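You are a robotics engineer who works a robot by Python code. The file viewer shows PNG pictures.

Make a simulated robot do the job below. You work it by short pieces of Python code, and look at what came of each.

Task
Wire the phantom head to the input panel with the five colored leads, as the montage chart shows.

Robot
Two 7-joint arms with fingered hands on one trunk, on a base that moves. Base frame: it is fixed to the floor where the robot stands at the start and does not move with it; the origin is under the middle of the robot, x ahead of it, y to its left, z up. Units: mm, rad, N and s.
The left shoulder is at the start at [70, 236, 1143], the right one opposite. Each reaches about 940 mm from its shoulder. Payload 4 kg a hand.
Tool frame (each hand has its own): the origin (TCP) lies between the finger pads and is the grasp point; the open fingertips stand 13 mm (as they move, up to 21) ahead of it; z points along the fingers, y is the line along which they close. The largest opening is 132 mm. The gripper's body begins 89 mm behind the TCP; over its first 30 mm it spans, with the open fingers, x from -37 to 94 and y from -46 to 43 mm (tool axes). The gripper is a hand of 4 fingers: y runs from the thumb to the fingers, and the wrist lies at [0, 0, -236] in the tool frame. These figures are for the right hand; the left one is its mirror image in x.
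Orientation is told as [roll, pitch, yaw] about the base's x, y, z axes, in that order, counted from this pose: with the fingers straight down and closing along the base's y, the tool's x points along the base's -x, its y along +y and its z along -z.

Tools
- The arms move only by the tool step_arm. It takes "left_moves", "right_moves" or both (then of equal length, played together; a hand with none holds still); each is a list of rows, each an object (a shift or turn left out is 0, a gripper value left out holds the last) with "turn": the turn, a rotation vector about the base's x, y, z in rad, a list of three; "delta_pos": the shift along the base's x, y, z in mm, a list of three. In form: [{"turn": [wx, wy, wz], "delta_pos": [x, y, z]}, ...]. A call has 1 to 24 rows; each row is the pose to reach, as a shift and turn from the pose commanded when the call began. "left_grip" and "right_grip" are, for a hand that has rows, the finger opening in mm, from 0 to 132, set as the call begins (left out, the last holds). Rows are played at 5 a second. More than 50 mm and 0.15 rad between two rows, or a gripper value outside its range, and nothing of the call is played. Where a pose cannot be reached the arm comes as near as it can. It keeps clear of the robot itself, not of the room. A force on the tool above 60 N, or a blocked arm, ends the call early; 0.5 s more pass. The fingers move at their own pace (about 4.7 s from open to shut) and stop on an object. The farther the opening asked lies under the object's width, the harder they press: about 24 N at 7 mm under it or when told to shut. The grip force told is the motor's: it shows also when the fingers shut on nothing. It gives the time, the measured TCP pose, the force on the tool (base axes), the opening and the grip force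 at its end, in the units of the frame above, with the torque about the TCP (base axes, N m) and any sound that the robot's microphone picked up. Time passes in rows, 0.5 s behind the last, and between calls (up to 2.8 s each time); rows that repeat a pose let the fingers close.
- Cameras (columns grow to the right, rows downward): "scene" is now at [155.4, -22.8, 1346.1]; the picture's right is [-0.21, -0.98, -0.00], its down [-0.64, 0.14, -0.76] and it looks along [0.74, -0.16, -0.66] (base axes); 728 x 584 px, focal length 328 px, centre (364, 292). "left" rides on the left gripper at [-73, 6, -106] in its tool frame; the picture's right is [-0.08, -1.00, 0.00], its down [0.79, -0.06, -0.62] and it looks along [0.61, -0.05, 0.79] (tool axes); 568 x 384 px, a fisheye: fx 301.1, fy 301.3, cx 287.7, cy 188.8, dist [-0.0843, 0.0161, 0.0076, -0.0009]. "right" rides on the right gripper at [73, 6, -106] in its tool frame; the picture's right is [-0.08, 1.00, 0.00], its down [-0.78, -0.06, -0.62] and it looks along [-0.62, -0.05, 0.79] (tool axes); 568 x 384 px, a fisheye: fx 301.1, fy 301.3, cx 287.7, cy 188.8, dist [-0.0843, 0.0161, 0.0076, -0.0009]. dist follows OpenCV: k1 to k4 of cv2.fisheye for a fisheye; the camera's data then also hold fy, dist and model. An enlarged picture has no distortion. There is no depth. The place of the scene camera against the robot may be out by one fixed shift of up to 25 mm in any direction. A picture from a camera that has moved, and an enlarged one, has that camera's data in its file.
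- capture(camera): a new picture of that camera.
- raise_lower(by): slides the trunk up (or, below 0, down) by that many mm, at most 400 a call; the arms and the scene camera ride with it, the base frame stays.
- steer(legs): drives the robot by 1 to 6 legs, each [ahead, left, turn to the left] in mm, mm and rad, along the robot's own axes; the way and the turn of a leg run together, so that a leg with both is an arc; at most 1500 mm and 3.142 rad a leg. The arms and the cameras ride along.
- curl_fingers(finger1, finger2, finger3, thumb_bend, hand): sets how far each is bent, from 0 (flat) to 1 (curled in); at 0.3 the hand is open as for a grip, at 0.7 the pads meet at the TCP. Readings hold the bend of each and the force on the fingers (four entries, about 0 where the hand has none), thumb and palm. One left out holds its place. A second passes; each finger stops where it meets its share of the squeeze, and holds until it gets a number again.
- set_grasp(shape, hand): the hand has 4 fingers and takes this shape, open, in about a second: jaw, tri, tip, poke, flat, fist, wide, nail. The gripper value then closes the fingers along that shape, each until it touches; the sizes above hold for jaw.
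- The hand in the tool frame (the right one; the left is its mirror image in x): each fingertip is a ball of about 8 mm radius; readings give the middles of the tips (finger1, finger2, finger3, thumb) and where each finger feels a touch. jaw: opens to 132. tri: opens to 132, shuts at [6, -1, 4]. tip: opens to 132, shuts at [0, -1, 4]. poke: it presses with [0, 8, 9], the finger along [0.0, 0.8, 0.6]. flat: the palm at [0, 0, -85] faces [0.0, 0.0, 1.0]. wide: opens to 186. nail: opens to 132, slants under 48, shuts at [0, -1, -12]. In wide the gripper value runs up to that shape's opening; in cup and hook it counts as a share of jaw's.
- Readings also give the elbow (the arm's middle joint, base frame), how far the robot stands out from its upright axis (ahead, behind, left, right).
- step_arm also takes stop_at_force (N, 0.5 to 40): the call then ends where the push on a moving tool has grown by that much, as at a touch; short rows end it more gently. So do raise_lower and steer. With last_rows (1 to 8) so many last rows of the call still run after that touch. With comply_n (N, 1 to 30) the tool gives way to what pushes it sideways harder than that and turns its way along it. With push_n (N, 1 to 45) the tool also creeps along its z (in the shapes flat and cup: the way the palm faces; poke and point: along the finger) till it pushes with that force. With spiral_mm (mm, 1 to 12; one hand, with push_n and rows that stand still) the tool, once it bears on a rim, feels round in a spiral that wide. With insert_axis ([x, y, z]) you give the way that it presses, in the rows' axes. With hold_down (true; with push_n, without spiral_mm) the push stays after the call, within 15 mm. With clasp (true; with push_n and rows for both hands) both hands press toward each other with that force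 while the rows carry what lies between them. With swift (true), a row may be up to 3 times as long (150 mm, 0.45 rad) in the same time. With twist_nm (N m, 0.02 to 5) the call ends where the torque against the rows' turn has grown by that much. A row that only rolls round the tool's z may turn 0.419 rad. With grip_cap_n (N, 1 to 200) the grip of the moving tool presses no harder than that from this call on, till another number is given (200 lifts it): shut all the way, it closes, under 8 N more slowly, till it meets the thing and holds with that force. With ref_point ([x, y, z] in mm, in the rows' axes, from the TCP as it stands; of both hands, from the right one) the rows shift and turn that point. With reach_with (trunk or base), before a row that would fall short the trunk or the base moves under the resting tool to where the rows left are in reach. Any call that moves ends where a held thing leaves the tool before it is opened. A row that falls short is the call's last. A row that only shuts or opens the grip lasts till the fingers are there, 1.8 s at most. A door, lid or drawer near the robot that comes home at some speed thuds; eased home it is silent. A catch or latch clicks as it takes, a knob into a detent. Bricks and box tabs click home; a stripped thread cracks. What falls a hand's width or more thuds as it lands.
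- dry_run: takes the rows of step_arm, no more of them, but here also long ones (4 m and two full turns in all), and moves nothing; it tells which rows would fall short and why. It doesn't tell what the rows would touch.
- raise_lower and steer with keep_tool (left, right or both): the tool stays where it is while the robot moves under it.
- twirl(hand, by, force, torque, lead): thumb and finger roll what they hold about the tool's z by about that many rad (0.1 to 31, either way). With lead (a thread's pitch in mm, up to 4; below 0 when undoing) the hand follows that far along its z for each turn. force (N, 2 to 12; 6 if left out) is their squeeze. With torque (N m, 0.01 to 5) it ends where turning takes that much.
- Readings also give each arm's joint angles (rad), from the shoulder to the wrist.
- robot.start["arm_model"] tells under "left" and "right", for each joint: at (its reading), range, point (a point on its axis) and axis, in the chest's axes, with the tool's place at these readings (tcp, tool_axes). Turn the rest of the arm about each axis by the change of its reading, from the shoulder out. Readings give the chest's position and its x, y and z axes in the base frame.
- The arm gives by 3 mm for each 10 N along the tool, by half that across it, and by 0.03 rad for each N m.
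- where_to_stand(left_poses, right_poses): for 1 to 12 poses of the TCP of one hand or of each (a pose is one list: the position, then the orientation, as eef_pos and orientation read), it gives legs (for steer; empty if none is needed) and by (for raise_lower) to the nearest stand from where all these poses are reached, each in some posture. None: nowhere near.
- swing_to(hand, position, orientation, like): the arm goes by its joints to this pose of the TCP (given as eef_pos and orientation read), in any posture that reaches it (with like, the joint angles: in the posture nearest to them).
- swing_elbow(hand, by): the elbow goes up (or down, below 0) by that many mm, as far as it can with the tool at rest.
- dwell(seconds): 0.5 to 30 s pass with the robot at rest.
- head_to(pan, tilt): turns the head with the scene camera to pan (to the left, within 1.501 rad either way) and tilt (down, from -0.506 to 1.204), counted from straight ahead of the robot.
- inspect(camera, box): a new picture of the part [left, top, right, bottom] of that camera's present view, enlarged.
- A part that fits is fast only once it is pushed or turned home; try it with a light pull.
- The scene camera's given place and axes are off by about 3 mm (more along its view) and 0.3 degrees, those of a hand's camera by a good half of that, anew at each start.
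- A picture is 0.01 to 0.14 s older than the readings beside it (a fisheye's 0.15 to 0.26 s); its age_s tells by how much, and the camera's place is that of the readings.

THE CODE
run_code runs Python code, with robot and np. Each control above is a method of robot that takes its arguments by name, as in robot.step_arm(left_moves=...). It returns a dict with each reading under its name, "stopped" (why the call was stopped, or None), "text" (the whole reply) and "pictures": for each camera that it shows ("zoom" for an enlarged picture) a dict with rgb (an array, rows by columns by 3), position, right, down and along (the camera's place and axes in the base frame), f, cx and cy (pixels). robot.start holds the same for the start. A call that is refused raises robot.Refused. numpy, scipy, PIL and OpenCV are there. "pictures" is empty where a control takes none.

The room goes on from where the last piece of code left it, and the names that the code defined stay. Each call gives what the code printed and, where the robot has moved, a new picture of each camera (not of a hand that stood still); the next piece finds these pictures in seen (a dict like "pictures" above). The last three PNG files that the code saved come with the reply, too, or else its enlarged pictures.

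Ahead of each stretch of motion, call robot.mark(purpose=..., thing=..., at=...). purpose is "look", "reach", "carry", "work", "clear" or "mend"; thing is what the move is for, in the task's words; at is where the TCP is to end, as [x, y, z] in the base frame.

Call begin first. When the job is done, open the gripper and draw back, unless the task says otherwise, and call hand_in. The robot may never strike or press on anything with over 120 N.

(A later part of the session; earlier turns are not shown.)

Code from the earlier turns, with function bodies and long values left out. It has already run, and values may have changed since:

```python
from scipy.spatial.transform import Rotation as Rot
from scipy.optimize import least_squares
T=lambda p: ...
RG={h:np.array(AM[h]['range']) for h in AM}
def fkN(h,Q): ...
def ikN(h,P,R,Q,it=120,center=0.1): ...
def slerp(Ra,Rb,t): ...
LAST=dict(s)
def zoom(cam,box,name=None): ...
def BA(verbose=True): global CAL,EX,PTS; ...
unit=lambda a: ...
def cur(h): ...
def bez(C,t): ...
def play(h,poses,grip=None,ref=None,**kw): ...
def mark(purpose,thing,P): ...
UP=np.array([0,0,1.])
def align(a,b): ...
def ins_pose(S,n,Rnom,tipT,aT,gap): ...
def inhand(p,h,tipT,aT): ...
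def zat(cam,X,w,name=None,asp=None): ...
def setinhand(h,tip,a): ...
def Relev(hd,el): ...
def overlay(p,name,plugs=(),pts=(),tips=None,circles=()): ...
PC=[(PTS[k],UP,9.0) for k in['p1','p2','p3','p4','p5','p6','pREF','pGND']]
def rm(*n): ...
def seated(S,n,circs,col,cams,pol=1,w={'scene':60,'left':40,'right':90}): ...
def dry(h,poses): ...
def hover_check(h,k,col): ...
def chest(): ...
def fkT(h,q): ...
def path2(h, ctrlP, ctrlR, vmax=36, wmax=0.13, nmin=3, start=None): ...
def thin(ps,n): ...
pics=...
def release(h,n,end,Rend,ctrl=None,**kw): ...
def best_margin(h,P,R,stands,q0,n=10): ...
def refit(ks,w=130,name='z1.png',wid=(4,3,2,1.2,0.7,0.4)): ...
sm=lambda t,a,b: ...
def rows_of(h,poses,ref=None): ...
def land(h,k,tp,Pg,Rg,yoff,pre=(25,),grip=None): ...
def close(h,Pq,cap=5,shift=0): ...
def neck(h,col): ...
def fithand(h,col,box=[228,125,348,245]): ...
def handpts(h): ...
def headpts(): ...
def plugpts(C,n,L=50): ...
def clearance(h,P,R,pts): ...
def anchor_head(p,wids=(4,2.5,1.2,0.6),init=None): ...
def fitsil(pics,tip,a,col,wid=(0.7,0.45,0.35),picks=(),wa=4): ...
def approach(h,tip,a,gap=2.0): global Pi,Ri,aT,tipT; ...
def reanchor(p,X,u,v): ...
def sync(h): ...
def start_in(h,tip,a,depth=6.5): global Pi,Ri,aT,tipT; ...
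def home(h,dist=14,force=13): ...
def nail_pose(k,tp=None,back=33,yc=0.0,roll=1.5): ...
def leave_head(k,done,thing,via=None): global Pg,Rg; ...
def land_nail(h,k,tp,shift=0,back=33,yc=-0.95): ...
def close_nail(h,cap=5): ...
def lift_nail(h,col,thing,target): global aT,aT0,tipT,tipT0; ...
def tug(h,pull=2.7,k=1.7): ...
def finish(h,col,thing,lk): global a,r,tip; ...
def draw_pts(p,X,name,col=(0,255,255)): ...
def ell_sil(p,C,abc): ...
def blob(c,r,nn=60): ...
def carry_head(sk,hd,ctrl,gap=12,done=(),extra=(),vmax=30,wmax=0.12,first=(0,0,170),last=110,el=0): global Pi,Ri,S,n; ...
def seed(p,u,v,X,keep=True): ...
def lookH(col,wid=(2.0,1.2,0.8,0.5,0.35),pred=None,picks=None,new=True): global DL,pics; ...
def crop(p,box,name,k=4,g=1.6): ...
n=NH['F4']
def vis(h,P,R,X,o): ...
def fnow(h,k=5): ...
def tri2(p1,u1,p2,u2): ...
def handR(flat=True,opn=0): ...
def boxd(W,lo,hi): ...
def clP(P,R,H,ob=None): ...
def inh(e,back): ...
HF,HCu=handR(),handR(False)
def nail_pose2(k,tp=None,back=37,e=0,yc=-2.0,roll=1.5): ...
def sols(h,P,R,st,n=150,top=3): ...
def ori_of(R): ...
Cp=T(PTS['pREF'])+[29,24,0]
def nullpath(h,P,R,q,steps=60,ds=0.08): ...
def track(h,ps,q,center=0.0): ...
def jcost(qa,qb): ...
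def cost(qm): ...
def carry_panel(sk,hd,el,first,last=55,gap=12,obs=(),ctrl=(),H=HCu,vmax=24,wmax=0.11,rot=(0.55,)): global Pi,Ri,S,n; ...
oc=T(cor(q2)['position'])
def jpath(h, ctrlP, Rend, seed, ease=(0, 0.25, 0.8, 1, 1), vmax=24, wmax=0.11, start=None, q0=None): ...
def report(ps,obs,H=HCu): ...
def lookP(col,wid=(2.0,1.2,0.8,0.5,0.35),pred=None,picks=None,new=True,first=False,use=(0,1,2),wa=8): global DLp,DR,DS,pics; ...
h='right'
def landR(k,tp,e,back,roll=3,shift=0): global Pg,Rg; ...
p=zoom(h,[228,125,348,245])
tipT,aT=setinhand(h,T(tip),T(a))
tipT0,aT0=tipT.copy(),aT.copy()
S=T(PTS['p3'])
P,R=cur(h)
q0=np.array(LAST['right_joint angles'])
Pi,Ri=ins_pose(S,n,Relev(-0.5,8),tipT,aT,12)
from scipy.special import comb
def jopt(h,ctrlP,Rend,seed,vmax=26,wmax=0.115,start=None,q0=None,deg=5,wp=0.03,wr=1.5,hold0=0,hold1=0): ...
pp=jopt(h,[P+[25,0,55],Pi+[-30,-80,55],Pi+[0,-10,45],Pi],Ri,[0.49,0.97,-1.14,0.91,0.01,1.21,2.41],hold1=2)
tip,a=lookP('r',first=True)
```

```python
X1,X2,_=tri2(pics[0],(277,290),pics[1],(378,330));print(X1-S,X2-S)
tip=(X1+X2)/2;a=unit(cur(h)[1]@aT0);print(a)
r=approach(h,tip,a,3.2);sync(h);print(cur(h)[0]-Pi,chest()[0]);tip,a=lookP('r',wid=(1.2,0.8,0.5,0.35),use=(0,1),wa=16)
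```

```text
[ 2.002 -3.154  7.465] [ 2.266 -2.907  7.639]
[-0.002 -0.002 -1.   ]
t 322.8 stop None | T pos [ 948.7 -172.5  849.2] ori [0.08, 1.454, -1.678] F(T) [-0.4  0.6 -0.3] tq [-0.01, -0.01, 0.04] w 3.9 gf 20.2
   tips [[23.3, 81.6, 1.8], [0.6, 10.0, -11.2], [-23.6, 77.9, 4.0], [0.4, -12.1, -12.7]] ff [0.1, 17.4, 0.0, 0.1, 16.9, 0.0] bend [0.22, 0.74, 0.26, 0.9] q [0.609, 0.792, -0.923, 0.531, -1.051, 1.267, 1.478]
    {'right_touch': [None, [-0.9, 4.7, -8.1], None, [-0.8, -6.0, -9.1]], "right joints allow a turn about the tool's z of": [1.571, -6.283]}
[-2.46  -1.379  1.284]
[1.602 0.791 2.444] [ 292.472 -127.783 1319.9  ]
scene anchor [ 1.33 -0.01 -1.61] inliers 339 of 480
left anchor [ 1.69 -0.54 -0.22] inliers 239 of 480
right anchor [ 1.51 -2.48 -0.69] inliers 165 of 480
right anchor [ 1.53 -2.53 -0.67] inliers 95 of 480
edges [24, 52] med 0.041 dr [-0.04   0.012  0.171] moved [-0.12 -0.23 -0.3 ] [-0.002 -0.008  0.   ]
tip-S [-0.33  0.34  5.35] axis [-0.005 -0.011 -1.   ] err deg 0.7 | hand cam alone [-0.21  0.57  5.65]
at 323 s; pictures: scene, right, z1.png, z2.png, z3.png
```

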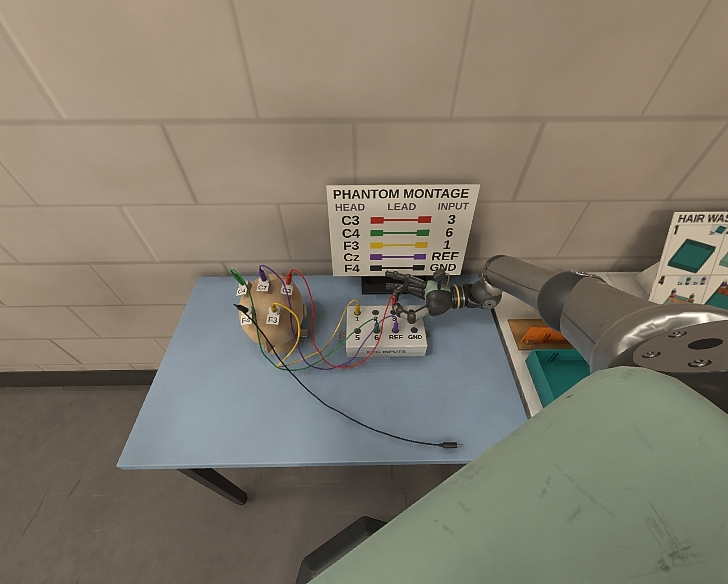

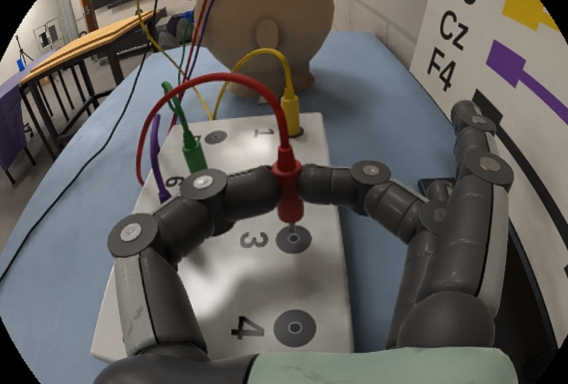

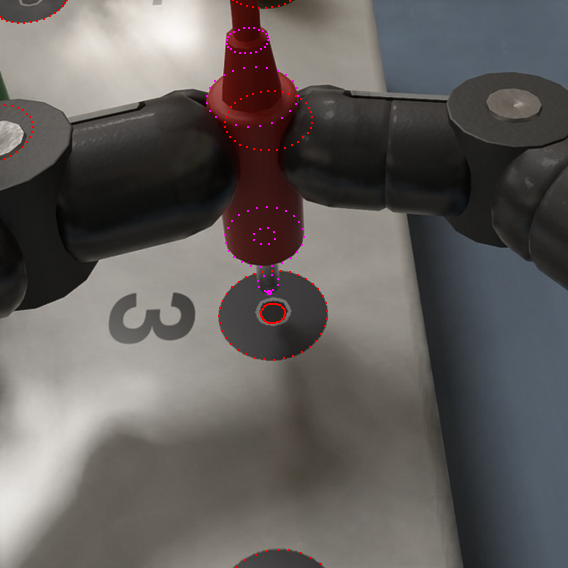

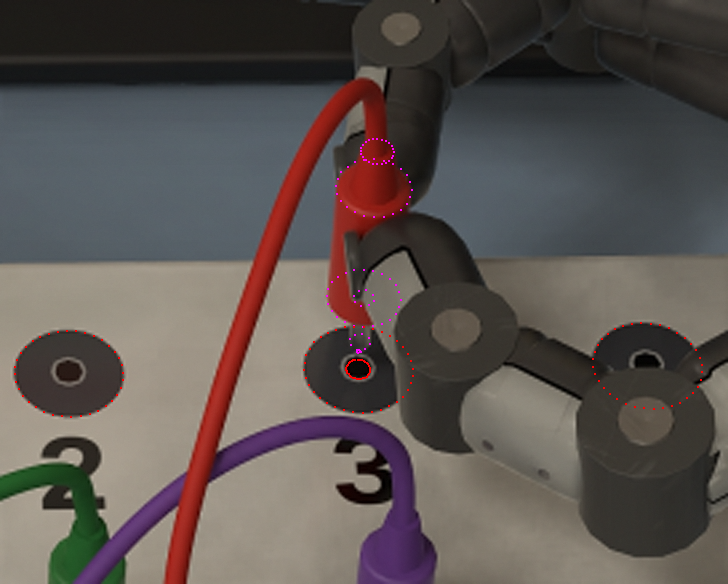

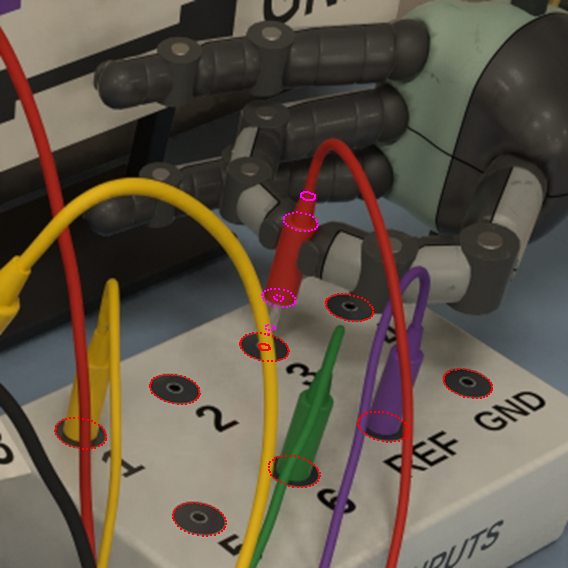

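```python
mark('work','red lead in input 3, press its plug in',cur(h)[0]-n*19.3)
r=start_in(h,tip-[0.4,0.1,0],unit(a-n));tip,a=lookP('r',wid=(1.2,0.8,0.5,0.35),use=(0,1),wa=16)
if (tip-S)@n<-3.2 and r['stopped'] is None and T(r[h+'_mean force'])@n<6:
    r=home(h,dist=14+(tip-S)@n+6.5);sync(h);tip,a=lookP('r',wid=(1.2,0.8,0.5,0.35),use=(0,1),wa=16)
```

```text
t 324.9 stop None | T pos [ 949.7 -171.2  838.6] ori [0.16, 1.46, -1.598] F(T) [-1.2 -0.5  2.5] tq [-0.06, 0.01, 0.0] w 3.9 gf 19.6
   tips [[23.3, 81.6, 1.8], [0.6, 10.0, -11.2], [-23.6, 77.9, 4.0], [0.4, -12.1, -12.7]] ff [0.1, 16.6, 0.0, 0.0, 16.7, 0.0] bend [0.22, 0.74, 0.26, 0.9] q [0.627, 0.768, -1.007, 0.485, -0.946, 1.335, 1.538]
    {'left_mean force': [-0.17, 0.1, -0.05], 'right_mean force': [-0.56, -0.91, 3.27], 'right_touch': [None, [-1.0, 5.2, -8.0], None, [-0.5, -6.2, -9.2]], "right joints allow a turn about the tool's z of": [1.571, -6.283]}
hand depth 4.1 Fn 3.3 Flat [-0.4 -1.   0. ]
scene anchor [ 1.28  0.09 -1.51] inliers 358 of 480
left anchor [ 1.62 -0.56 -0.16] inliers 227 of 480
right anchor [ 1.65 -2.87 -2.02] inliers 156 of 480
right anchor [ 1.59 -2.77 -2.18] inliers 86 of 480
edges [26, 45] med 0.042 dr [-0.021 -0.112  0.144] moved [-0.04 -1.6   0.54] [ 0.002 -0.04   0.001]
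tip-S [ 0.02  0.14 -4.73] axis [ 0.007 -0.035 -0.999] err deg 2.1 | hand cam alone [ 0.06  1.74 -5.27]
t 327.7 stop stopped in row 11 (right hand): the force on the tool changed by as much as was asked; the commanded pose now lies on the row's line, as far along as the tool got | T pos [ 950.  -172.8  827.9] ori [0.174, 1.465, -1.583] F(T) [-1.1 -0.7  4.8] tq [-0.04, 0.01, -0.01] w 4.0 gf 20.4
   tips [[23.3, 81.6, 1.8], [-0.4, 9.2, -11.5], [-23.6, 77.9, 4.0], [-0.4, -13.4, -12.2]] ff [0.1, 17.6, 0.0, 0.0, 19.3, 0.0] bend [0.22, 0.74, 0.26, 0.9] q [0.641, 0.74, -1.082, 0.431, -0.836, 1.4, 1.614]
    {'right_touch': [None, [-1.2, 4.4, -8.6], None, [-1.3, -7.3, -8.5]], "right joints allow a turn about the tool's z of": [1.396, -6.109], 'heard': 'snap', 'stopped in row 11 (right hand)': "the force on the tool changed by as much as was asked; the commanded pose now lies on the row's line, as far along as the tool got"}
moved 12.5 Fn 4.8 Flat [-1.1 -0.7  0. ] heard snap
scene anchor [ 1.4   0.05 -1.59] inliers 347 of 480
left anchor [ 1.82 -0.35 -0.6 ] inliers 227 of 480
right anchor [ 1.07 -2.19 -0.  ] inliers 182 of 480
right anchor [ 1.04 -2.17 -0.1 ] inliers 121 of 480
edges [23, 42] med 0.054 dr [-0.01  -0.025  0.153] moved [-0.81 -1.12  0.6 ] [-0.016 -0.017 -0.   ]
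tip-S [  0.02   0.15 -14.22] axis [-0.009 -0.007 -1.   ] err deg 0.7 | hand cam alone [  0.83   1.27 -14.82]
at 328 s; pictures: scene, right, z1.png, z2.png, z3.png
```

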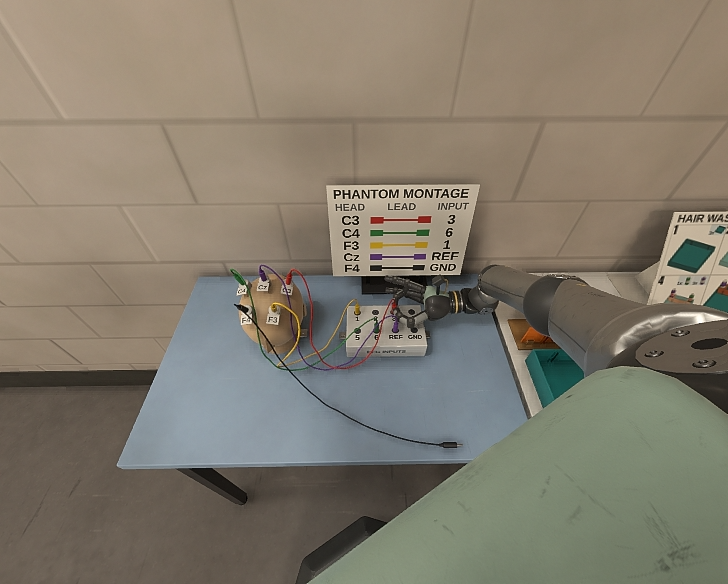

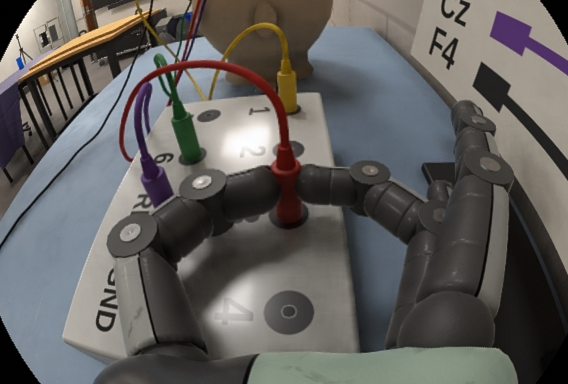

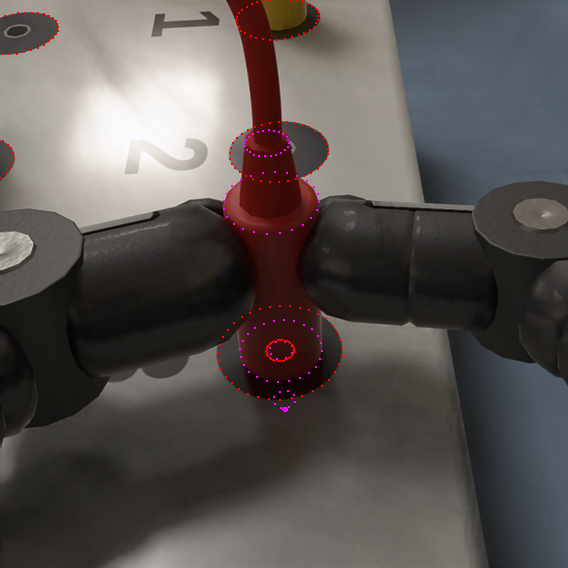

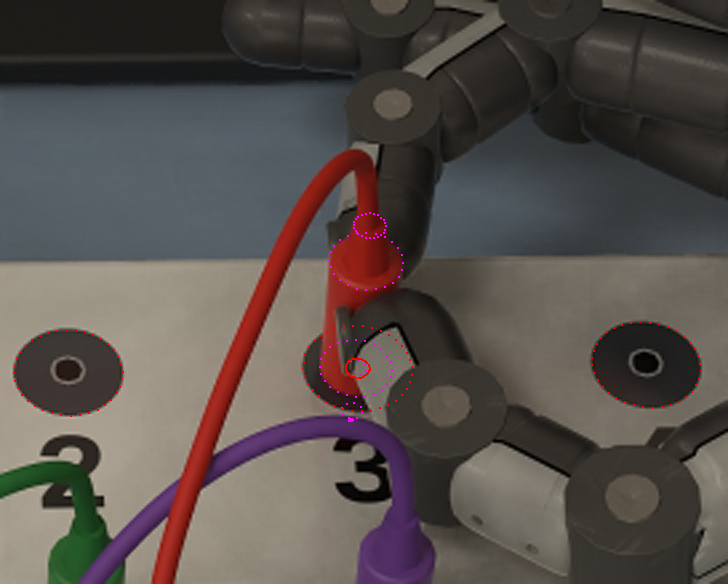

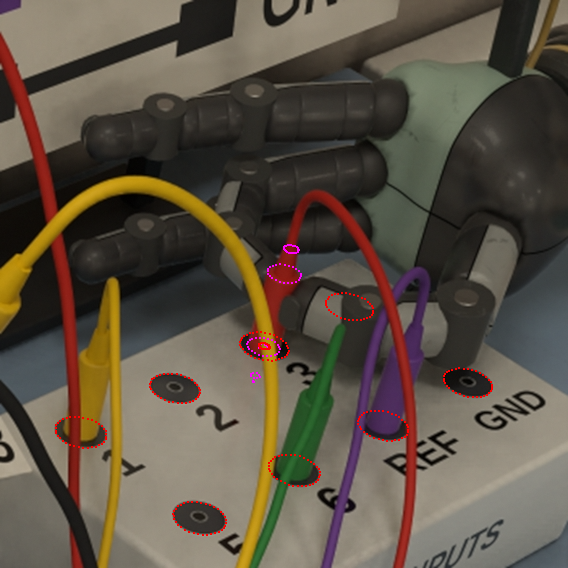

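```python
mark('work','red lead in input 3, light pull on its plug',cur(h)[0]+n);P,R=cur(h)
r=play(h,[(P+n*2.4*f,R) for f in(0.35,0.7,0.9,1,1,1,1)]);sync(h);print('pull',T(r['right_mean force']))
seated(S,n,PC,'r',['right','scene']);refit(['kR'],w=110,name='z3.png')
Pg,Rg=nail_pose2('kR',e=0,roll=2,yc=-0.5,back=34);Pp=Pg+UP*24;P,R=cur(h);bk=-R[:,2];q0=np.array(LAST['right_joint angles'])
ps=jopt(h,[P+bk*70+n*35,np.array([800,-320,880.]),Pp+[10,0,70],Pp],Rg,[-0.7,0.2,0.1,2.2,0.15,-1.65,0.4],hold0=3,vmax=30,wmax=0.125,wp=0.05);report(ps,['p6','pREF','p3'],handR(True,7))
print(track('right',ps,q0)[-1]);rr=dry('right',thin(ps,23)+[(Pg-n*3,Rg)])
```

```text
t 329.1 stop None | T pos [ 949.4 -172.7  828.7] ori [0.174, 1.465, -1.583] F(T) [ 0.4 -0.9 -3. ] tq [0.04, -0.06, -0.01] w 4.4 gf 19.9
   tips [[23.3, 81.6, 1.8], [-0.4, 9.2, -11.5], [-23.6, 77.9, 4.0], [-0.4, -13.4, -12.2]] ff [0.1, 18.1, 0.1, 0.0, 17.9, 0.0] bend [0.22, 0.74, 0.26, 0.9] q [0.634, 0.747, -1.063, 0.447, -0.862, 1.384, 1.592]
    {'left_mean force': [-0.19, 0.03, -0.13], 'right_mean force': [0.02, -0.36, -2.92], 'right_touch': [None, [-1.5, 4.3, -8.3], None, [-1.5, -6.8, -8.9]], "right joints allow a turn about the tool's z of": [1.396, -6.109]}
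pull [ 0.089 -0.349 -2.92 ]
right anchor [ 0.67 -2.25 -1.68] inliers 70 of 480
scene anchor [ 1.26  0.02 -1.57] inliers 206 of 480
lying fit: n 76 moved [-0.09 -0.03 -0.  ] dir [-0.012 -1.     0.   ]
kR [ 625.2 -308.8  765.5] [-0.012 -1.     0.   ]
rows 21 turn 1.97 qf [-0.7  -0.16  0.19  2.32  0.17 -1.57  0.11] margin 0.08
[949, -180, 836] [ 0.01  0.99 -0.11] (10.6, 0) (5.9, 1) table 45 tip -8
[943, -197, 844] [ 0.04  0.99 -0.12] (21.4, 0) (16.3, 1) table 54 tip 0
[926, -219, 853] [ 0.08  0.98 -0.16] (32.2, 0) (36.8, 2) table 65 tip 9
[906, -236, 859] [ 0.11  0.97 -0.21] (37.7, 2) (53.7, 2) table 74 tip 16
[883, -249, 863] [ 0.14  0.95 -0.27] (40.0, 2) (69.1, 1) table 80 tip 21
[861, -259, 864] [ 0.18  0.93 -0.33] (45.3, 2) (79.7, 1) table 85 tip 30
[838, -267, 864] [ 0.23  0.89 -0.39] (53.5, 2) (93.7, 1) table 88 tip 39
[815, -273, 863] [ 0.28  0.85 -0.45] (64.1, 1) (104.9, 0) table 86 tip 51
[792, -278, 861] [ 0.33  0.79 -0.51] (73.2, 1) (108.4, 0) table 83 tip 68
[769, -281, 858] [ 0.38  0.73 -0.57] (86.2, 1) (114.5, 0) table 79 tip 87
[749, -283, 855] [ 0.42  0.66 -0.62] (98.4, 1) (121.8, 0) table 75 tip 106
[727, -284, 850] [ 0.46  0.57 -0.68] (102.7, 0) (129.9, 0) table 71 tip 126
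[709, -283, 845] [ 0.48  0.48 -0.74] (106.8, 0) (137.1, 0) table 67 tip 143
[691, -283, 839] [ 0.49  0.37 -0.79] (110.7, 0) (143.8, 0) table 62 tip 161
[674, -281, 831] [ 0.47  0.27 -0.84] (113.0, 0) (149.1, 0) table 56 tip 177
[659, -280, 822] [ 0.42  0.17 -0.89] (112.2, 0) (153.8, 0) table 50 tip 191
[647, -278, 813] [ 0.35  0.09 -0.93] (109.4, 0) (156.4, 0) table 45 tip 203
[636, -276, 802] [ 0.26  0.03 -0.97] (107.4, 0) (158.8, 0) table 39 tip 213
[629, -275, 792] [ 0.14 -0.01 -0.99] (107.0, 0) (161.8, 0) table 33 tip 220
[626, -275, 784] [ 0.07 -0.01 -1.  ] (106.4, 0) (162.8, 0) table 28 tip 223
[627, -275, 782] [ 0.03 -0.   -1.  ] (105.2, 0) (163.0, 0) table 25 tip 223
(array([-0.651, -0.318,  0.391,  2.316, -0.292, -1.568,  0.325]), np.float64(2.604892696897332e-13), np.float64(4.468058480091096e-16))
every row is in reach
at 329 s; pictures: scene, z1.png, z2.png, z3.png
```

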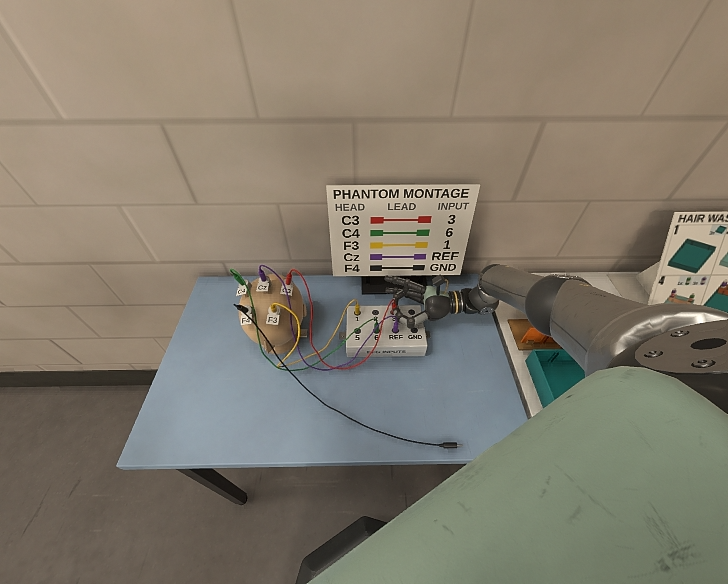

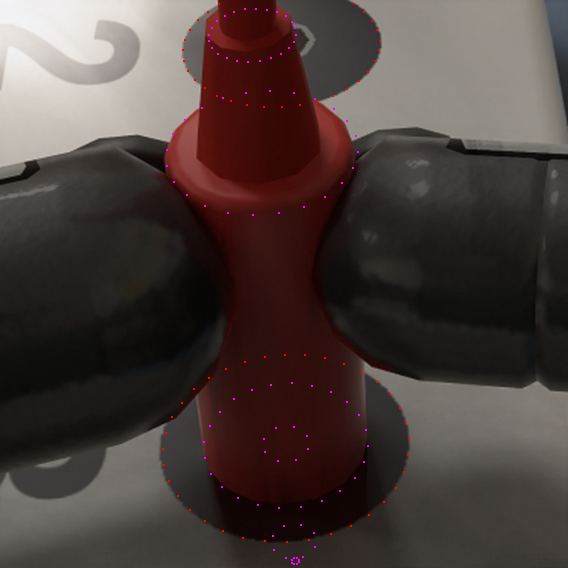

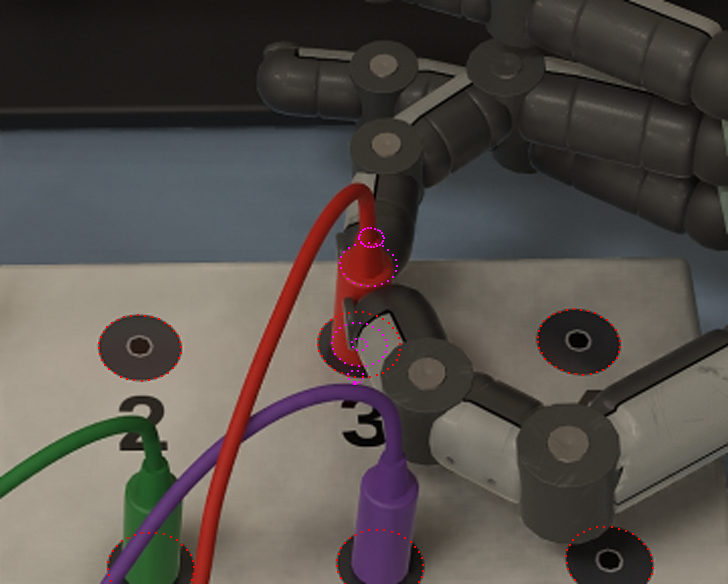

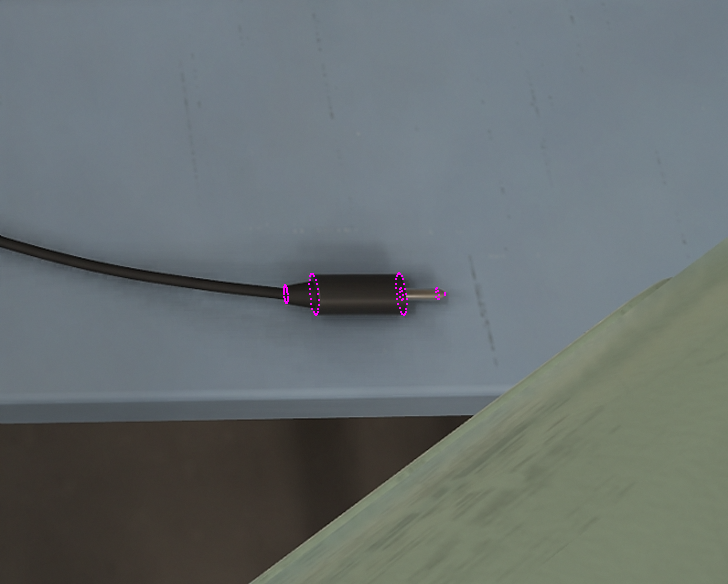

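```python
qk=track('right',ps+[(Pg+UP*35,Rg)],q0)[-1][0];SG=T(PTS['pGND']);PG_,RG_=ins_pose(SG,UP,Relev(52,0),*inh(0,34),12)
p2=jopt(h,[Pg+[25,0,85],PG_+[-40,-30,50],PG_+[0,0,40],PG_],RG_,[-0.5,0.5,0,1.6,0.1,0.3,2.0],start=(Pg+UP*35,Rg),q0=qk,hold1=2)
rr=dry(h,thin(ps,10)+[(Pg-UP*3,Rg),(Pg+UP*35,Rg)]+thin(p2,11)+[(PG_-UP*32,RG_)])
if rr['text'].startswith('every'):
    mark('reach','black lead, panel-end plug',Pg);sync(h);P,R=cur(h)
    r=play(h,[(P-n*0.8,R)]*2+ps,grip=18,grip_cap_n=20);sync(h);print(cur(h)[0]-Pg)
    tp,aa=hover_check('right','kR','k');print(tp,aa)
    q=zat('scene',Cp,80,'z2.png')
```

```text
rows 21 turn 1.94 qf [-0.54  0.49  0.02  1.63  0.1   0.49  2.05] margin 0.07
every row is in reach
t 337.0 stop None | T pos [ 627.4 -273.5  781.2] ori [0.037, -0.003, -1.781] F(T) [ 0.5  0.2 -0.4] tq [0.03, -0.04, -0.02] w 18.7 gf 0.0
   tips [[23.0, 102.5, -12.0], [-0.1, 17.7, -11.8], [-23.1, 101.8, -11.6], [0.2, -19.8, -13.3]] ff [0.0, 0.0, 0.0, 0.0, 0.1, 0.1] bend [0.02, 0.71, 0.02, 0.54] q [-0.162, 1.087, -0.597, 2.279, -1.286, -0.892, 2.796]
    {"right joints allow a turn about the tool's z of": [0.175, -5.76]}
[ 0.045  0.092 24.345]
lying fit: n 79 moved [ 0.23  0.39 -1.9 ] dir [-0.015 -1.     0.   ]
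[ 625.426 -308.367  763.604] [-0.015 -1.     0.   ]
at 337 s; pictures: scene, right, z1.png, z2.png
```

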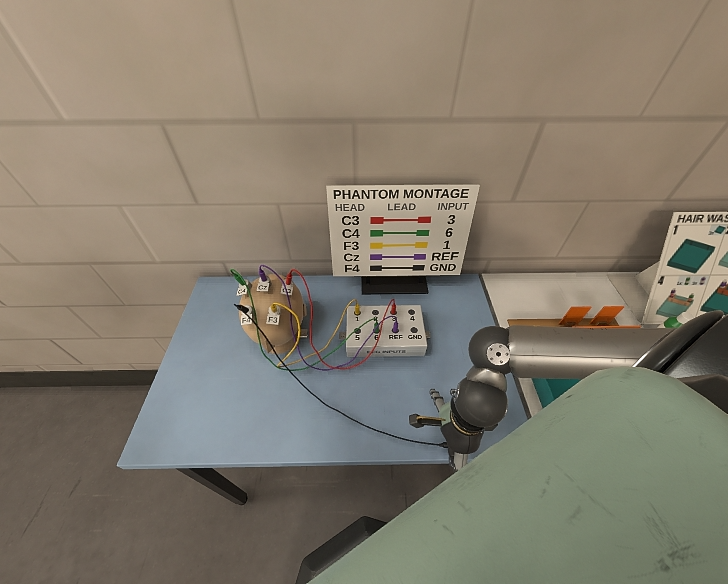

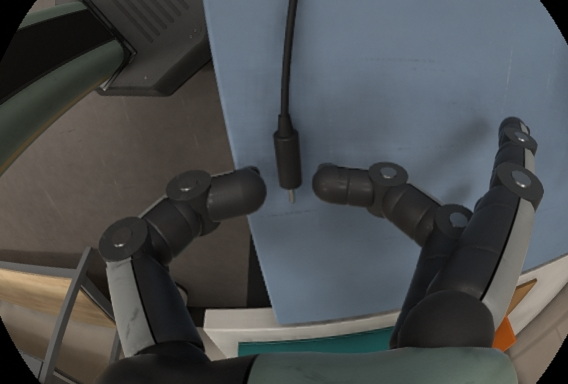

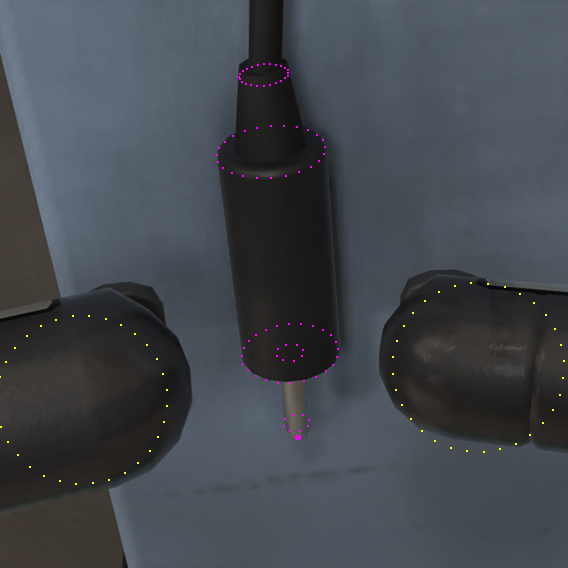

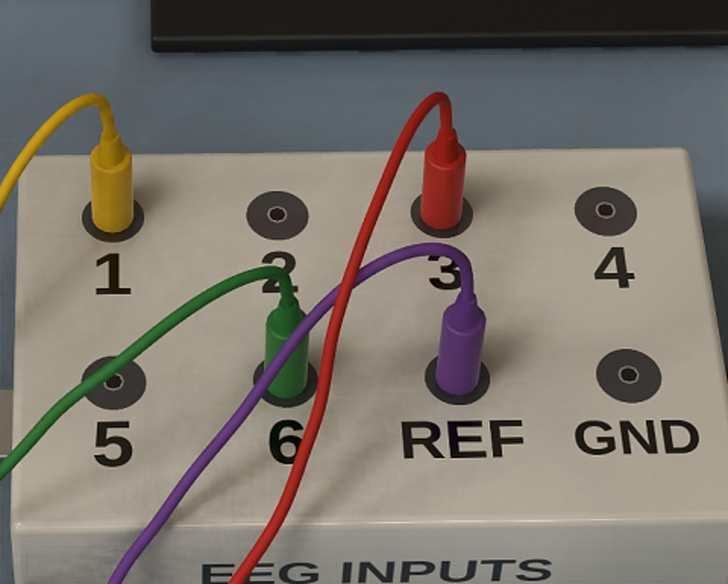

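```python
rr=dry(h,[(Pg-UP*5,Rg),(Pg+UP*36,Rg)])
if rr['text'].startswith('every'):
    r=landR('kR',tp,0,33.5,roll=2)
    if (cur(h)[0]-Pg)[2]<3 and np.linalg.norm((cur(h)[0]-Pg)[:2])<2.8:
        P,R=cur('right');r=play('right',[(P,R)]*6,grip=0,grip_cap_n=5,push_n=3.2);sync('right')
p=zoom(h,[228,125,348,245],'z1.png')
```

```text
every row is in reach
t 340.0 stop stopped in row 13 (right hand): the force on the tool changed by as much as was asked; the commanded pose now lies on the row's line, as far along as the tool got | T pos [ 627.8 -271.7  757.3] ori [0.037, 0.003, -1.773] F(T) [-0.2 -0.4  1.2] tq [-0.02, 0.04, -0.02] w 18.5 gf 0.0
   tips [[23.0, 102.5, -12.0], [-0.1, 17.7, -11.8], [-23.1, 101.8, -11.6], [-0.2, -18.2, -13.0]] ff [0.0, 0.0, 0.0, 0.0, 1.5, 0.0] bend [0.02, 0.71, 0.02, 0.54] q [-0.206, 1.07, -0.602, 2.21, -1.143, -0.908, 2.635]
    {'right_touch': [None, None, None, [-0.5, -17.7, -3.2]], "right joints allow a turn about the tool's z of": [0.349, -5.76], 'stopped in row 13 (right hand)': "the force on the tool changed by as much as was asked; the commanded pose now lies on the row's line, as far along as the tool got"}
[ 625.495 -306.716  765.521] [-0.571  0.205  0.107]
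t 342.6 stop None | T pos [ 630.1 -271.1  758.2] ori [0.049, 0.002, -1.776] F(T) [2.1 0.6 4.7] tq [-0.06, -0.35, -0.05] w 7.5 gf 5.1
   tips [[22.4, 91.8, -4.0], [-0.3, 11.1, -11.4], [-22.8, 90.8, -3.9], [0.5, -13.7, -13.4]] ff [2.1, 3.7, 2.0, 0.0, 3.6, 0.0] bend [0.11, 0.73, 0.14, 0.9] q [-0.208, 1.07, -0.602, 2.215, -1.138, -0.92, 2.635]
    {'left_mean force': [-0.34, 0.01, -0.18], 'right_mean force': [2.68, -0.45, 4.18], 'right_touch': [[22.7, 92.1, 2.6], [0.1, 5.0, -10.3], [-22.6, 90.7, 2.7], [0.1, -6.4, -10.1]], "right joints allow a turn about the tool's z of": [0.349, -5.76]}
at 343 s; pictures: scene, right, z1.png
```

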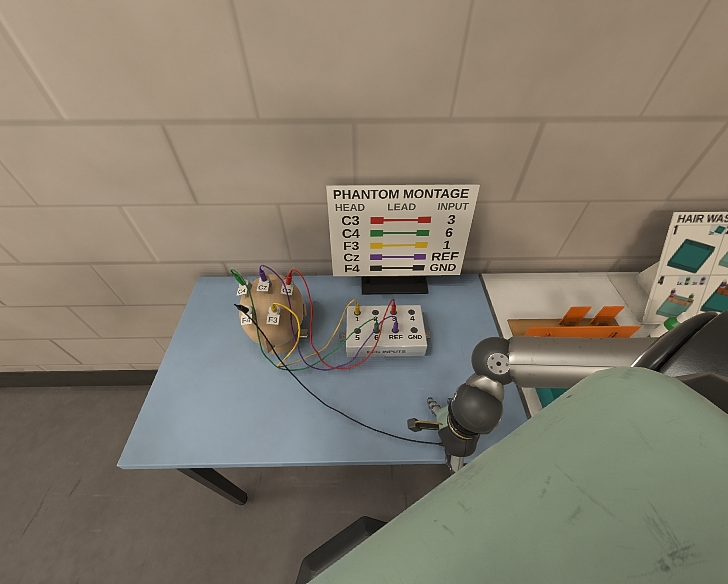

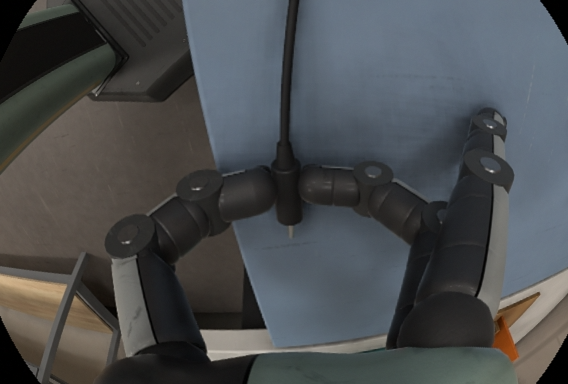

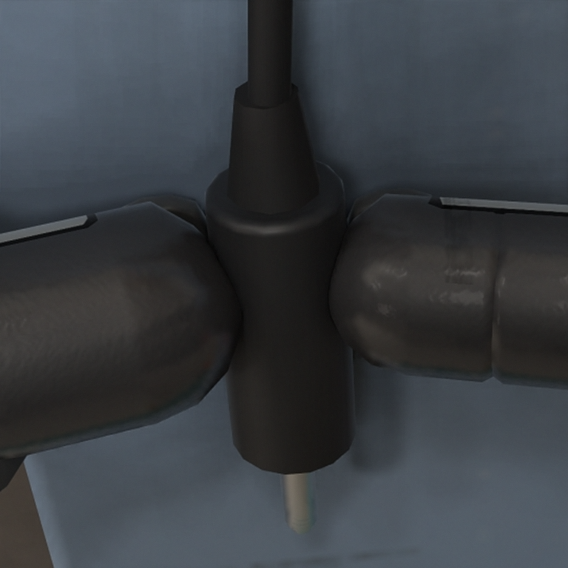

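```python
P,R=cur(h);tipT,aT=inh(0,34.3);tipT[1]=-1.2
mark('carry','black lead to GND',SG+UP*22)
r=play(h,[(P+UP*d+[e_,0,0],R) for d,e_ in zip((3,8,14,20,26,31,35),(0,0,1,3,6,9,12))],grip=0,grip_cap_n=20);sync(h)
p=zoom(h,[228,125,348,245]);tip,a=inhand(p,h,tipT,aT)
tip,a=fitsil([p],tip,a,'k',wid=(1.5,1.0,0.7,0.4),wa=16)
overlay(p,'z1.png',[(tip,a)]);tipT,aT=setinhand(h,T(tip),T(a));print(tipT,aT,np.degrees(np.arcsin(aT[2])));tipT0,aT0=tipT.copy(),aT.copy()
S=SG;P,R=cur(h);q0=np.array(LAST['right_joint angles'])
for hd in (42,46,50,55,60):
    P_,R_=ins_pose(S,n,Relev(hd,0),tipT,aT,3);print(hd,[vis('right',P_,R_,S+n*d,oc) for d in(0,3,10,17)],clP(P_-n*17.3,R_,HCu))
ps=carry_panel('pGND',54,0,(30,0,60),last=45,obs=['p6','pREF','p3'],rot=(0.4,),vmax=28,wmax=0.12)
tq=track(h,ps+[(Pi-n*28,Ri)],q0)[-1];print(tq,fkT(h,tq[0])[2].round())
```

```text
t 344.4 stop None | T pos [ 638.  -274.   792.1] ori [0.034, 0.001, -1.775] F(T) [ 0.  -0.1  0.4] tq [0.0, -0.01, -0.01] w 5.2 gf 19.7
   tips [[24.0, 79.7, 2.6], [0.3, 10.5, -12.1], [-23.4, 77.8, 3.4], [0.2, -12.7, -12.7]] ff [0.1, 16.0, 0.0, 0.1, 15.9, 0.0] bend [0.25, 0.74, 0.26, 0.9] q [-0.075, 1.134, -0.648, 2.295, -1.3, -0.831, 2.838]
    {'right_touch': [None, [-0.5, 4.9, -9.9], None, [0.0, -6.0, -10.7]], "right joints allow a turn about the tool's z of": [0.175, -5.76]}
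edges [36] med 0.023 dr [0.079 0.    0.207] moved [-0.43  0.98 -0.29] [-0.011  0.     0.003]
[-33.323  -1.649  -6.826] [-1.    -0.011 -0.004] -0.21232109429478843
42 [np.float64(-7.3), np.float64(-7.7), np.float64(-8.1), np.float64(-7.6)] (7.5, 2)
46 [np.float64(-5.7), np.float64(-6.0), np.float64(-6.9), np.float64(-7.7)] (7.5, 2)
50 [np.float64(-4.1), np.float64(-4.5), np.float64(-6.0), np.float64(-7.4)] (7.5, 2)
55 [np.float64(-2.0), np.float64(-2.9), np.float64(-4.8), np.float64(-6.6)] (7.4, 2)
60 [np.float64(-0.3), np.float64(-1.3), np.float64(-3.4), np.float64(-5.7)] (7.3, 2)
18
[639, -275, 797] (92.5, 0) (151.7, 0) table 30 tip 212
[644, -274, 804] (89.1, 0) (149.3, 0) table 37 tip 208
[653, -273, 813] (84.8, 0) (144.8, 0) table 47 tip 201
[665, -272, 821] (82.1, 0) (140.5, 0) table 56 tip 191
[677, -270, 829] (81.2, 0) (137.1, 0) table 63 tip 179
[692, -267, 836] (80.3, 0) (133.4, 0) table 70 tip 165
[707, -264, 843] (76.6, 0) (128.9, 0) table 76 tip 151
[724, -261, 849] (75.1, 0) (120.7, 0) table 81 tip 135
[741, -258, 854] (68.8, 0) (113.7, 0) table 85 tip 118
[759, -255, 859] (64.0, 0) (108.2, 0) table 88 tip 100
[778, -251, 864] (61.8, 0) (104.1, 0) table 91 tip 82
[797, -247, 868] (61.4, 0) (101.7, 0) table 92 tip 64
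[817, -243, 871] (60.0, 0) (95.3, 1) table 92 tip 47
[838, -239, 873] (57.5, 0) (79.6, 2) table 90 tip 35
[858, -235, 873] (53.3, 0) (61.0, 2) table 83 tip 31
[880, -231, 870] (46.4, 0) (42.1, 2) table 74 tip 28
[893, -228, 863] (31.2, 3) (29.5, 2) table 64 tip 20
[896, -227, 855] (24.3, 3) (26.0, 2) table 54 tip 12
every row is in reach
(array([-0.305,  0.8  , -0.683,  1.447,  0.862,  0.374,  2.465]), np.float64(2.604892696897332e-13), np.float64(9.750130678976835e-17)) [[ 430. -235. 1321.]
 [ 466. -299. 1321.]
 [ 485. -375. 1252.]
 [ 537. -530. 1069.]
 [ 633. -391.  843.]
 [ 705. -366.  826.]
 [ 750. -334.  826.]]
at 344 s; pictures: scene, right, z1.png
```

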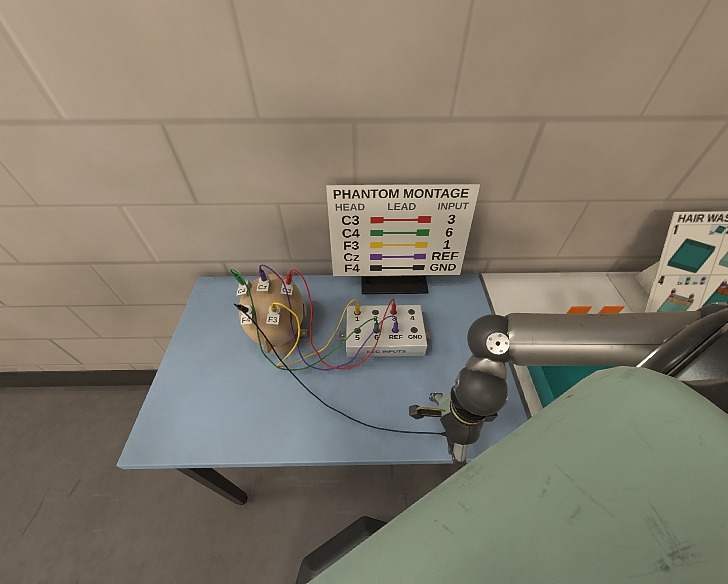

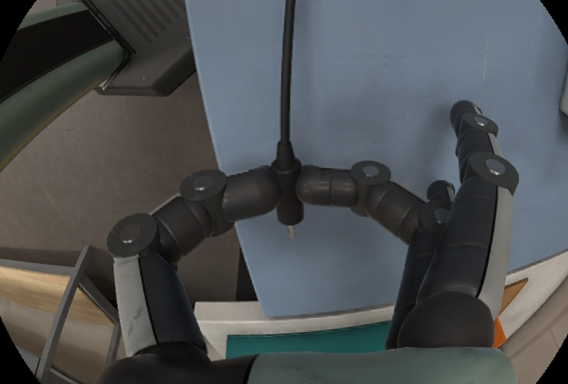

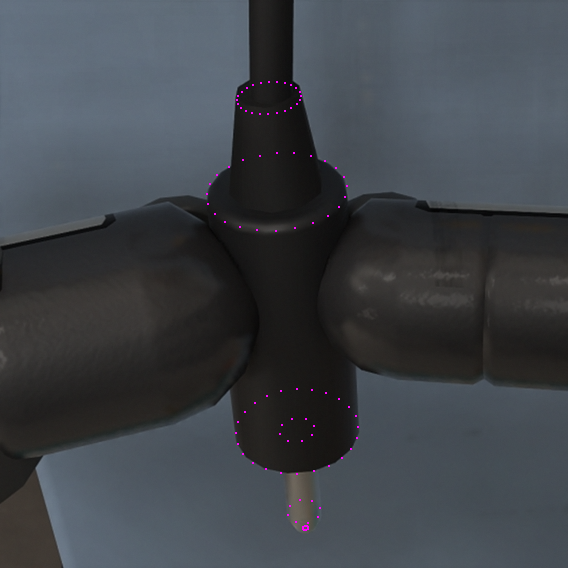

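```python
import io,contextlib
with contextlib.redirect_stdout(io.StringIO()) as f_: ps=carry_panel('pGND',62,0,(30,0,60),last=45,obs=['p6','pREF','p3'],rot=(0.4,),vmax=28,wmax=0.12)
o_=f_.getvalue().strip().split('\n');print('\n'.join(o_[-4:]),clP(Pi-n*26.5,Ri,handR(True,7),plugpts(T(PTS['pREF']),UP,56)))
if o_[-1].startswith('every'):
    r=play(h,ps);sync(h);print(cur(h)[0]-Pi);tip,a=lookP('k',first=True,wa=16,wid=(1.5,1.0,0.7,0.5,0.35))
```

```text
[881, -231, 870] (48.6, 3) (37.3, 2) table 73 tip 27
[894, -229, 863] (30.6, 3) (24.5, 2) table 63 tip 20
[897, -228, 855] (24.0, 3) (21.3, 2) table 54 tip 12
every row is in reach (16.7, 2)
t 349.3 stop None | T pos [ 899.3 -226.1  853. ] ori [1.328, 1.556, -1.515] F(T) [ 0.1 -0.1  0.1] tq [0.01, 0.01, 0.01] w 5.0 gf 20.6
   tips [[23.3, 77.7, 3.4], [0.6, 10.9, -11.2], [-23.4, 77.8, 3.4], [-0.7, -12.1, -13.3]] ff [0.0, 16.4, 0.1, 0.1, 15.7, 0.0] bend [0.26, 0.74, 0.26, 0.9] q [-0.354, 0.794, -0.648, 1.609, 0.916, 0.201, 2.356]
    {'right_touch': [None, [-0.8, 5.5, -9.5], None, [-0.4, -5.9, -11.5]], "right joints allow a turn about the tool's z of": [1.571, -5.585]}
[ 0.021  2.24  -1.23 ]
scene anchor [ 1.47  0.   -1.75] inliers 341 of 480
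left anchor [ 1.85 -0.57 -0.36] inliers 265 of 480
right anchor [ 0.21 -2.62 -0.95] inliers 177 of 480
right anchor [ 0.18 -2.64 -0.92] inliers 118 of 480
edges [33, 26, 44] med 0.06 dr [0.065 0.132 0.164] moved [-0.28 -0.93  0.29] [ 0.003 -0.003  0.   ]
tip-S [-0.23 -1.58 10.19] axis [-0.002 -0.01  -1.   ] err deg 0.6 | hand cam alone [ 0.05 -0.65  9.9 ]
at 349 s; pictures: scene, right, z1.png, z2.png, z3.png
```

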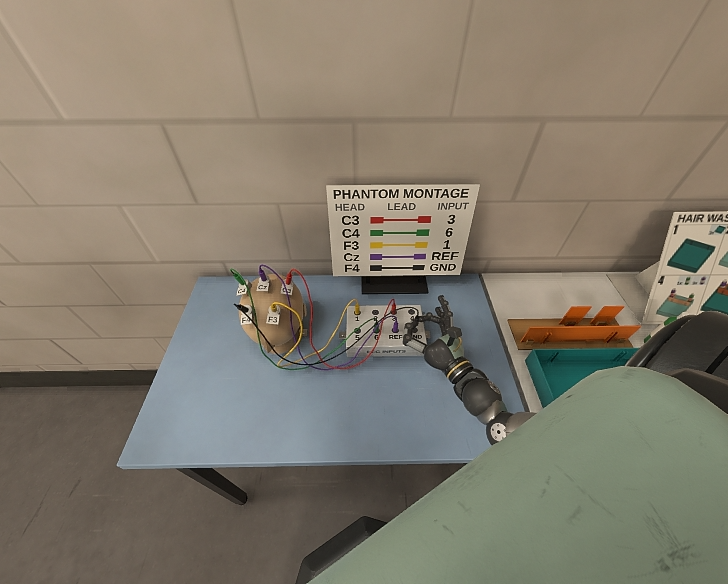

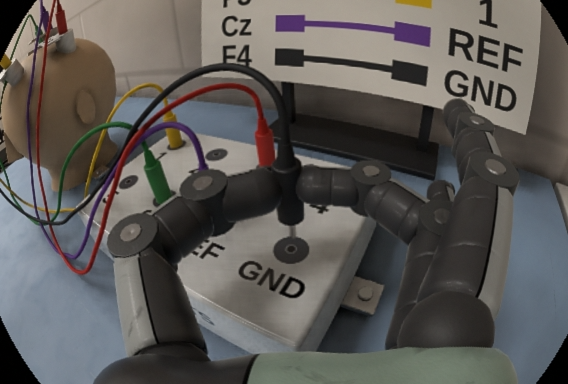

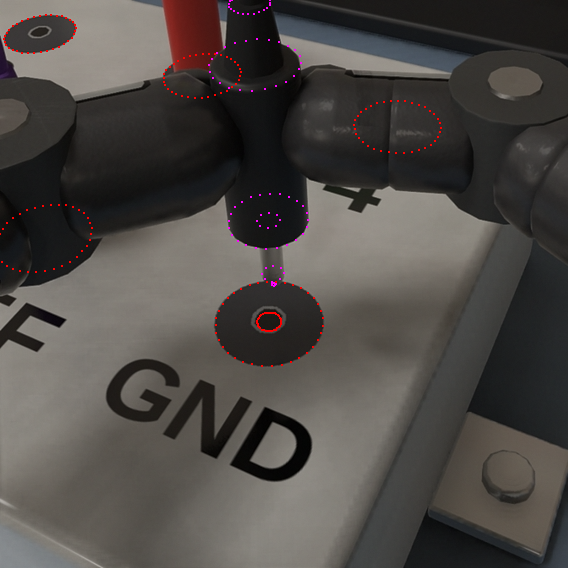

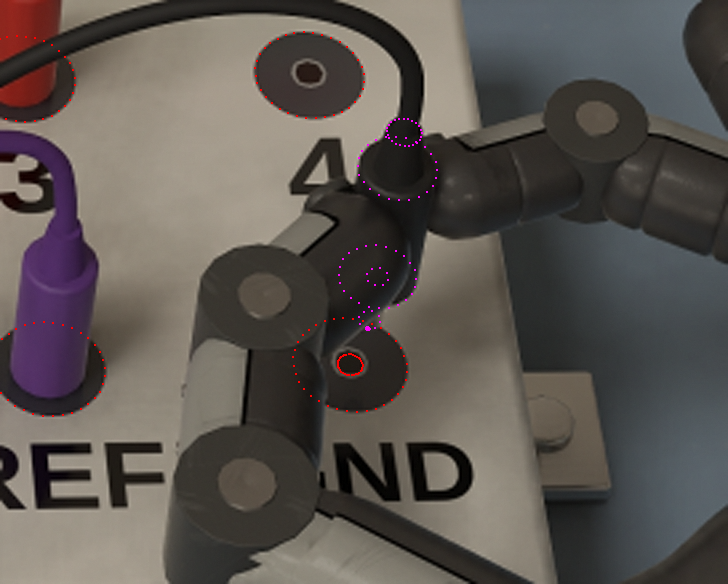

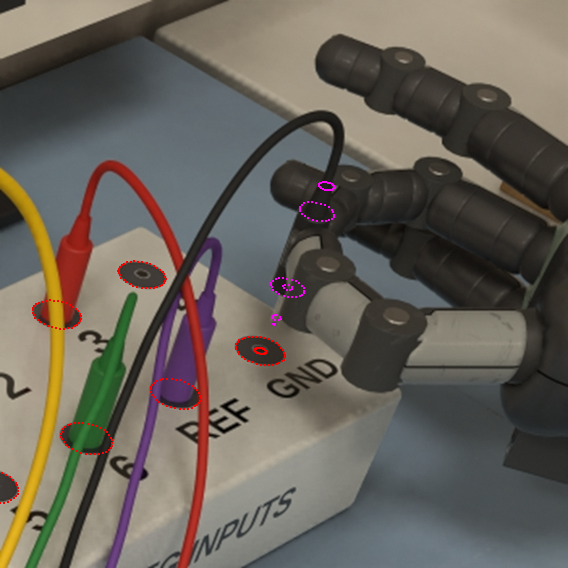

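```python
r=approach(h,tip+[0,-0.6,0],a,3.0);sync(h);print(cur(h)[0]-Pi);tip,a=lookP('k',wid=(1.2,0.8,0.5,0.35),wa=16)
```

```text
t 350.4 stop None | T pos [ 899.9 -223.8  846. ] ori [2.427, 1.56, -0.416] F(T) [-0.9  0.1 -0.1] tq [0.02, -0.01, 0.04] w 5.0 gf 19.9
   tips [[23.3, 77.7, 3.4], [0.6, 10.9, -11.2], [-23.4, 77.8, 3.4], [-0.7, -12.1, -13.3]] ff [0.0, 16.4, 0.0, 0.1, 15.7, 0.0] bend [0.26, 0.74, 0.26, 0.9] q [-0.339, 0.766, -0.648, 1.566, 0.915, 0.232, 2.37]
    {'right_touch': [None, [0.6, 5.9, -10.0], None, [0.2, -6.0, -11.5]], "right joints allow a turn about the tool's z of": [1.571, -5.585]}
[-2.978 -0.267  0.631]
[1.135 0.109 3.295]
scene anchor [ 1.47  0.01 -1.76] inliers 314 of 480
left anchor [ 1.56 -0.44 -0.19] inliers 258 of 480
right anchor [-0.04 -3.08 -0.13] inliers 171 of 480
right anchor [-0.03 -3.12 -0.12] inliers 103 of 480
edges [29, 17, 34] med 0.082 dr [-0.06   0.26   0.125] moved [-0.45 -0.94  0.01] [-0.009 -0.008  0.   ]
tip-S [0.93 0.28 3.81] axis [-0.007 -0.002 -1.   ] err deg 0.4 | hand cam alone [1.38 1.22 3.81]
at 350 s; pictures: scene, right, z1.png, z2.png, z3.png
```

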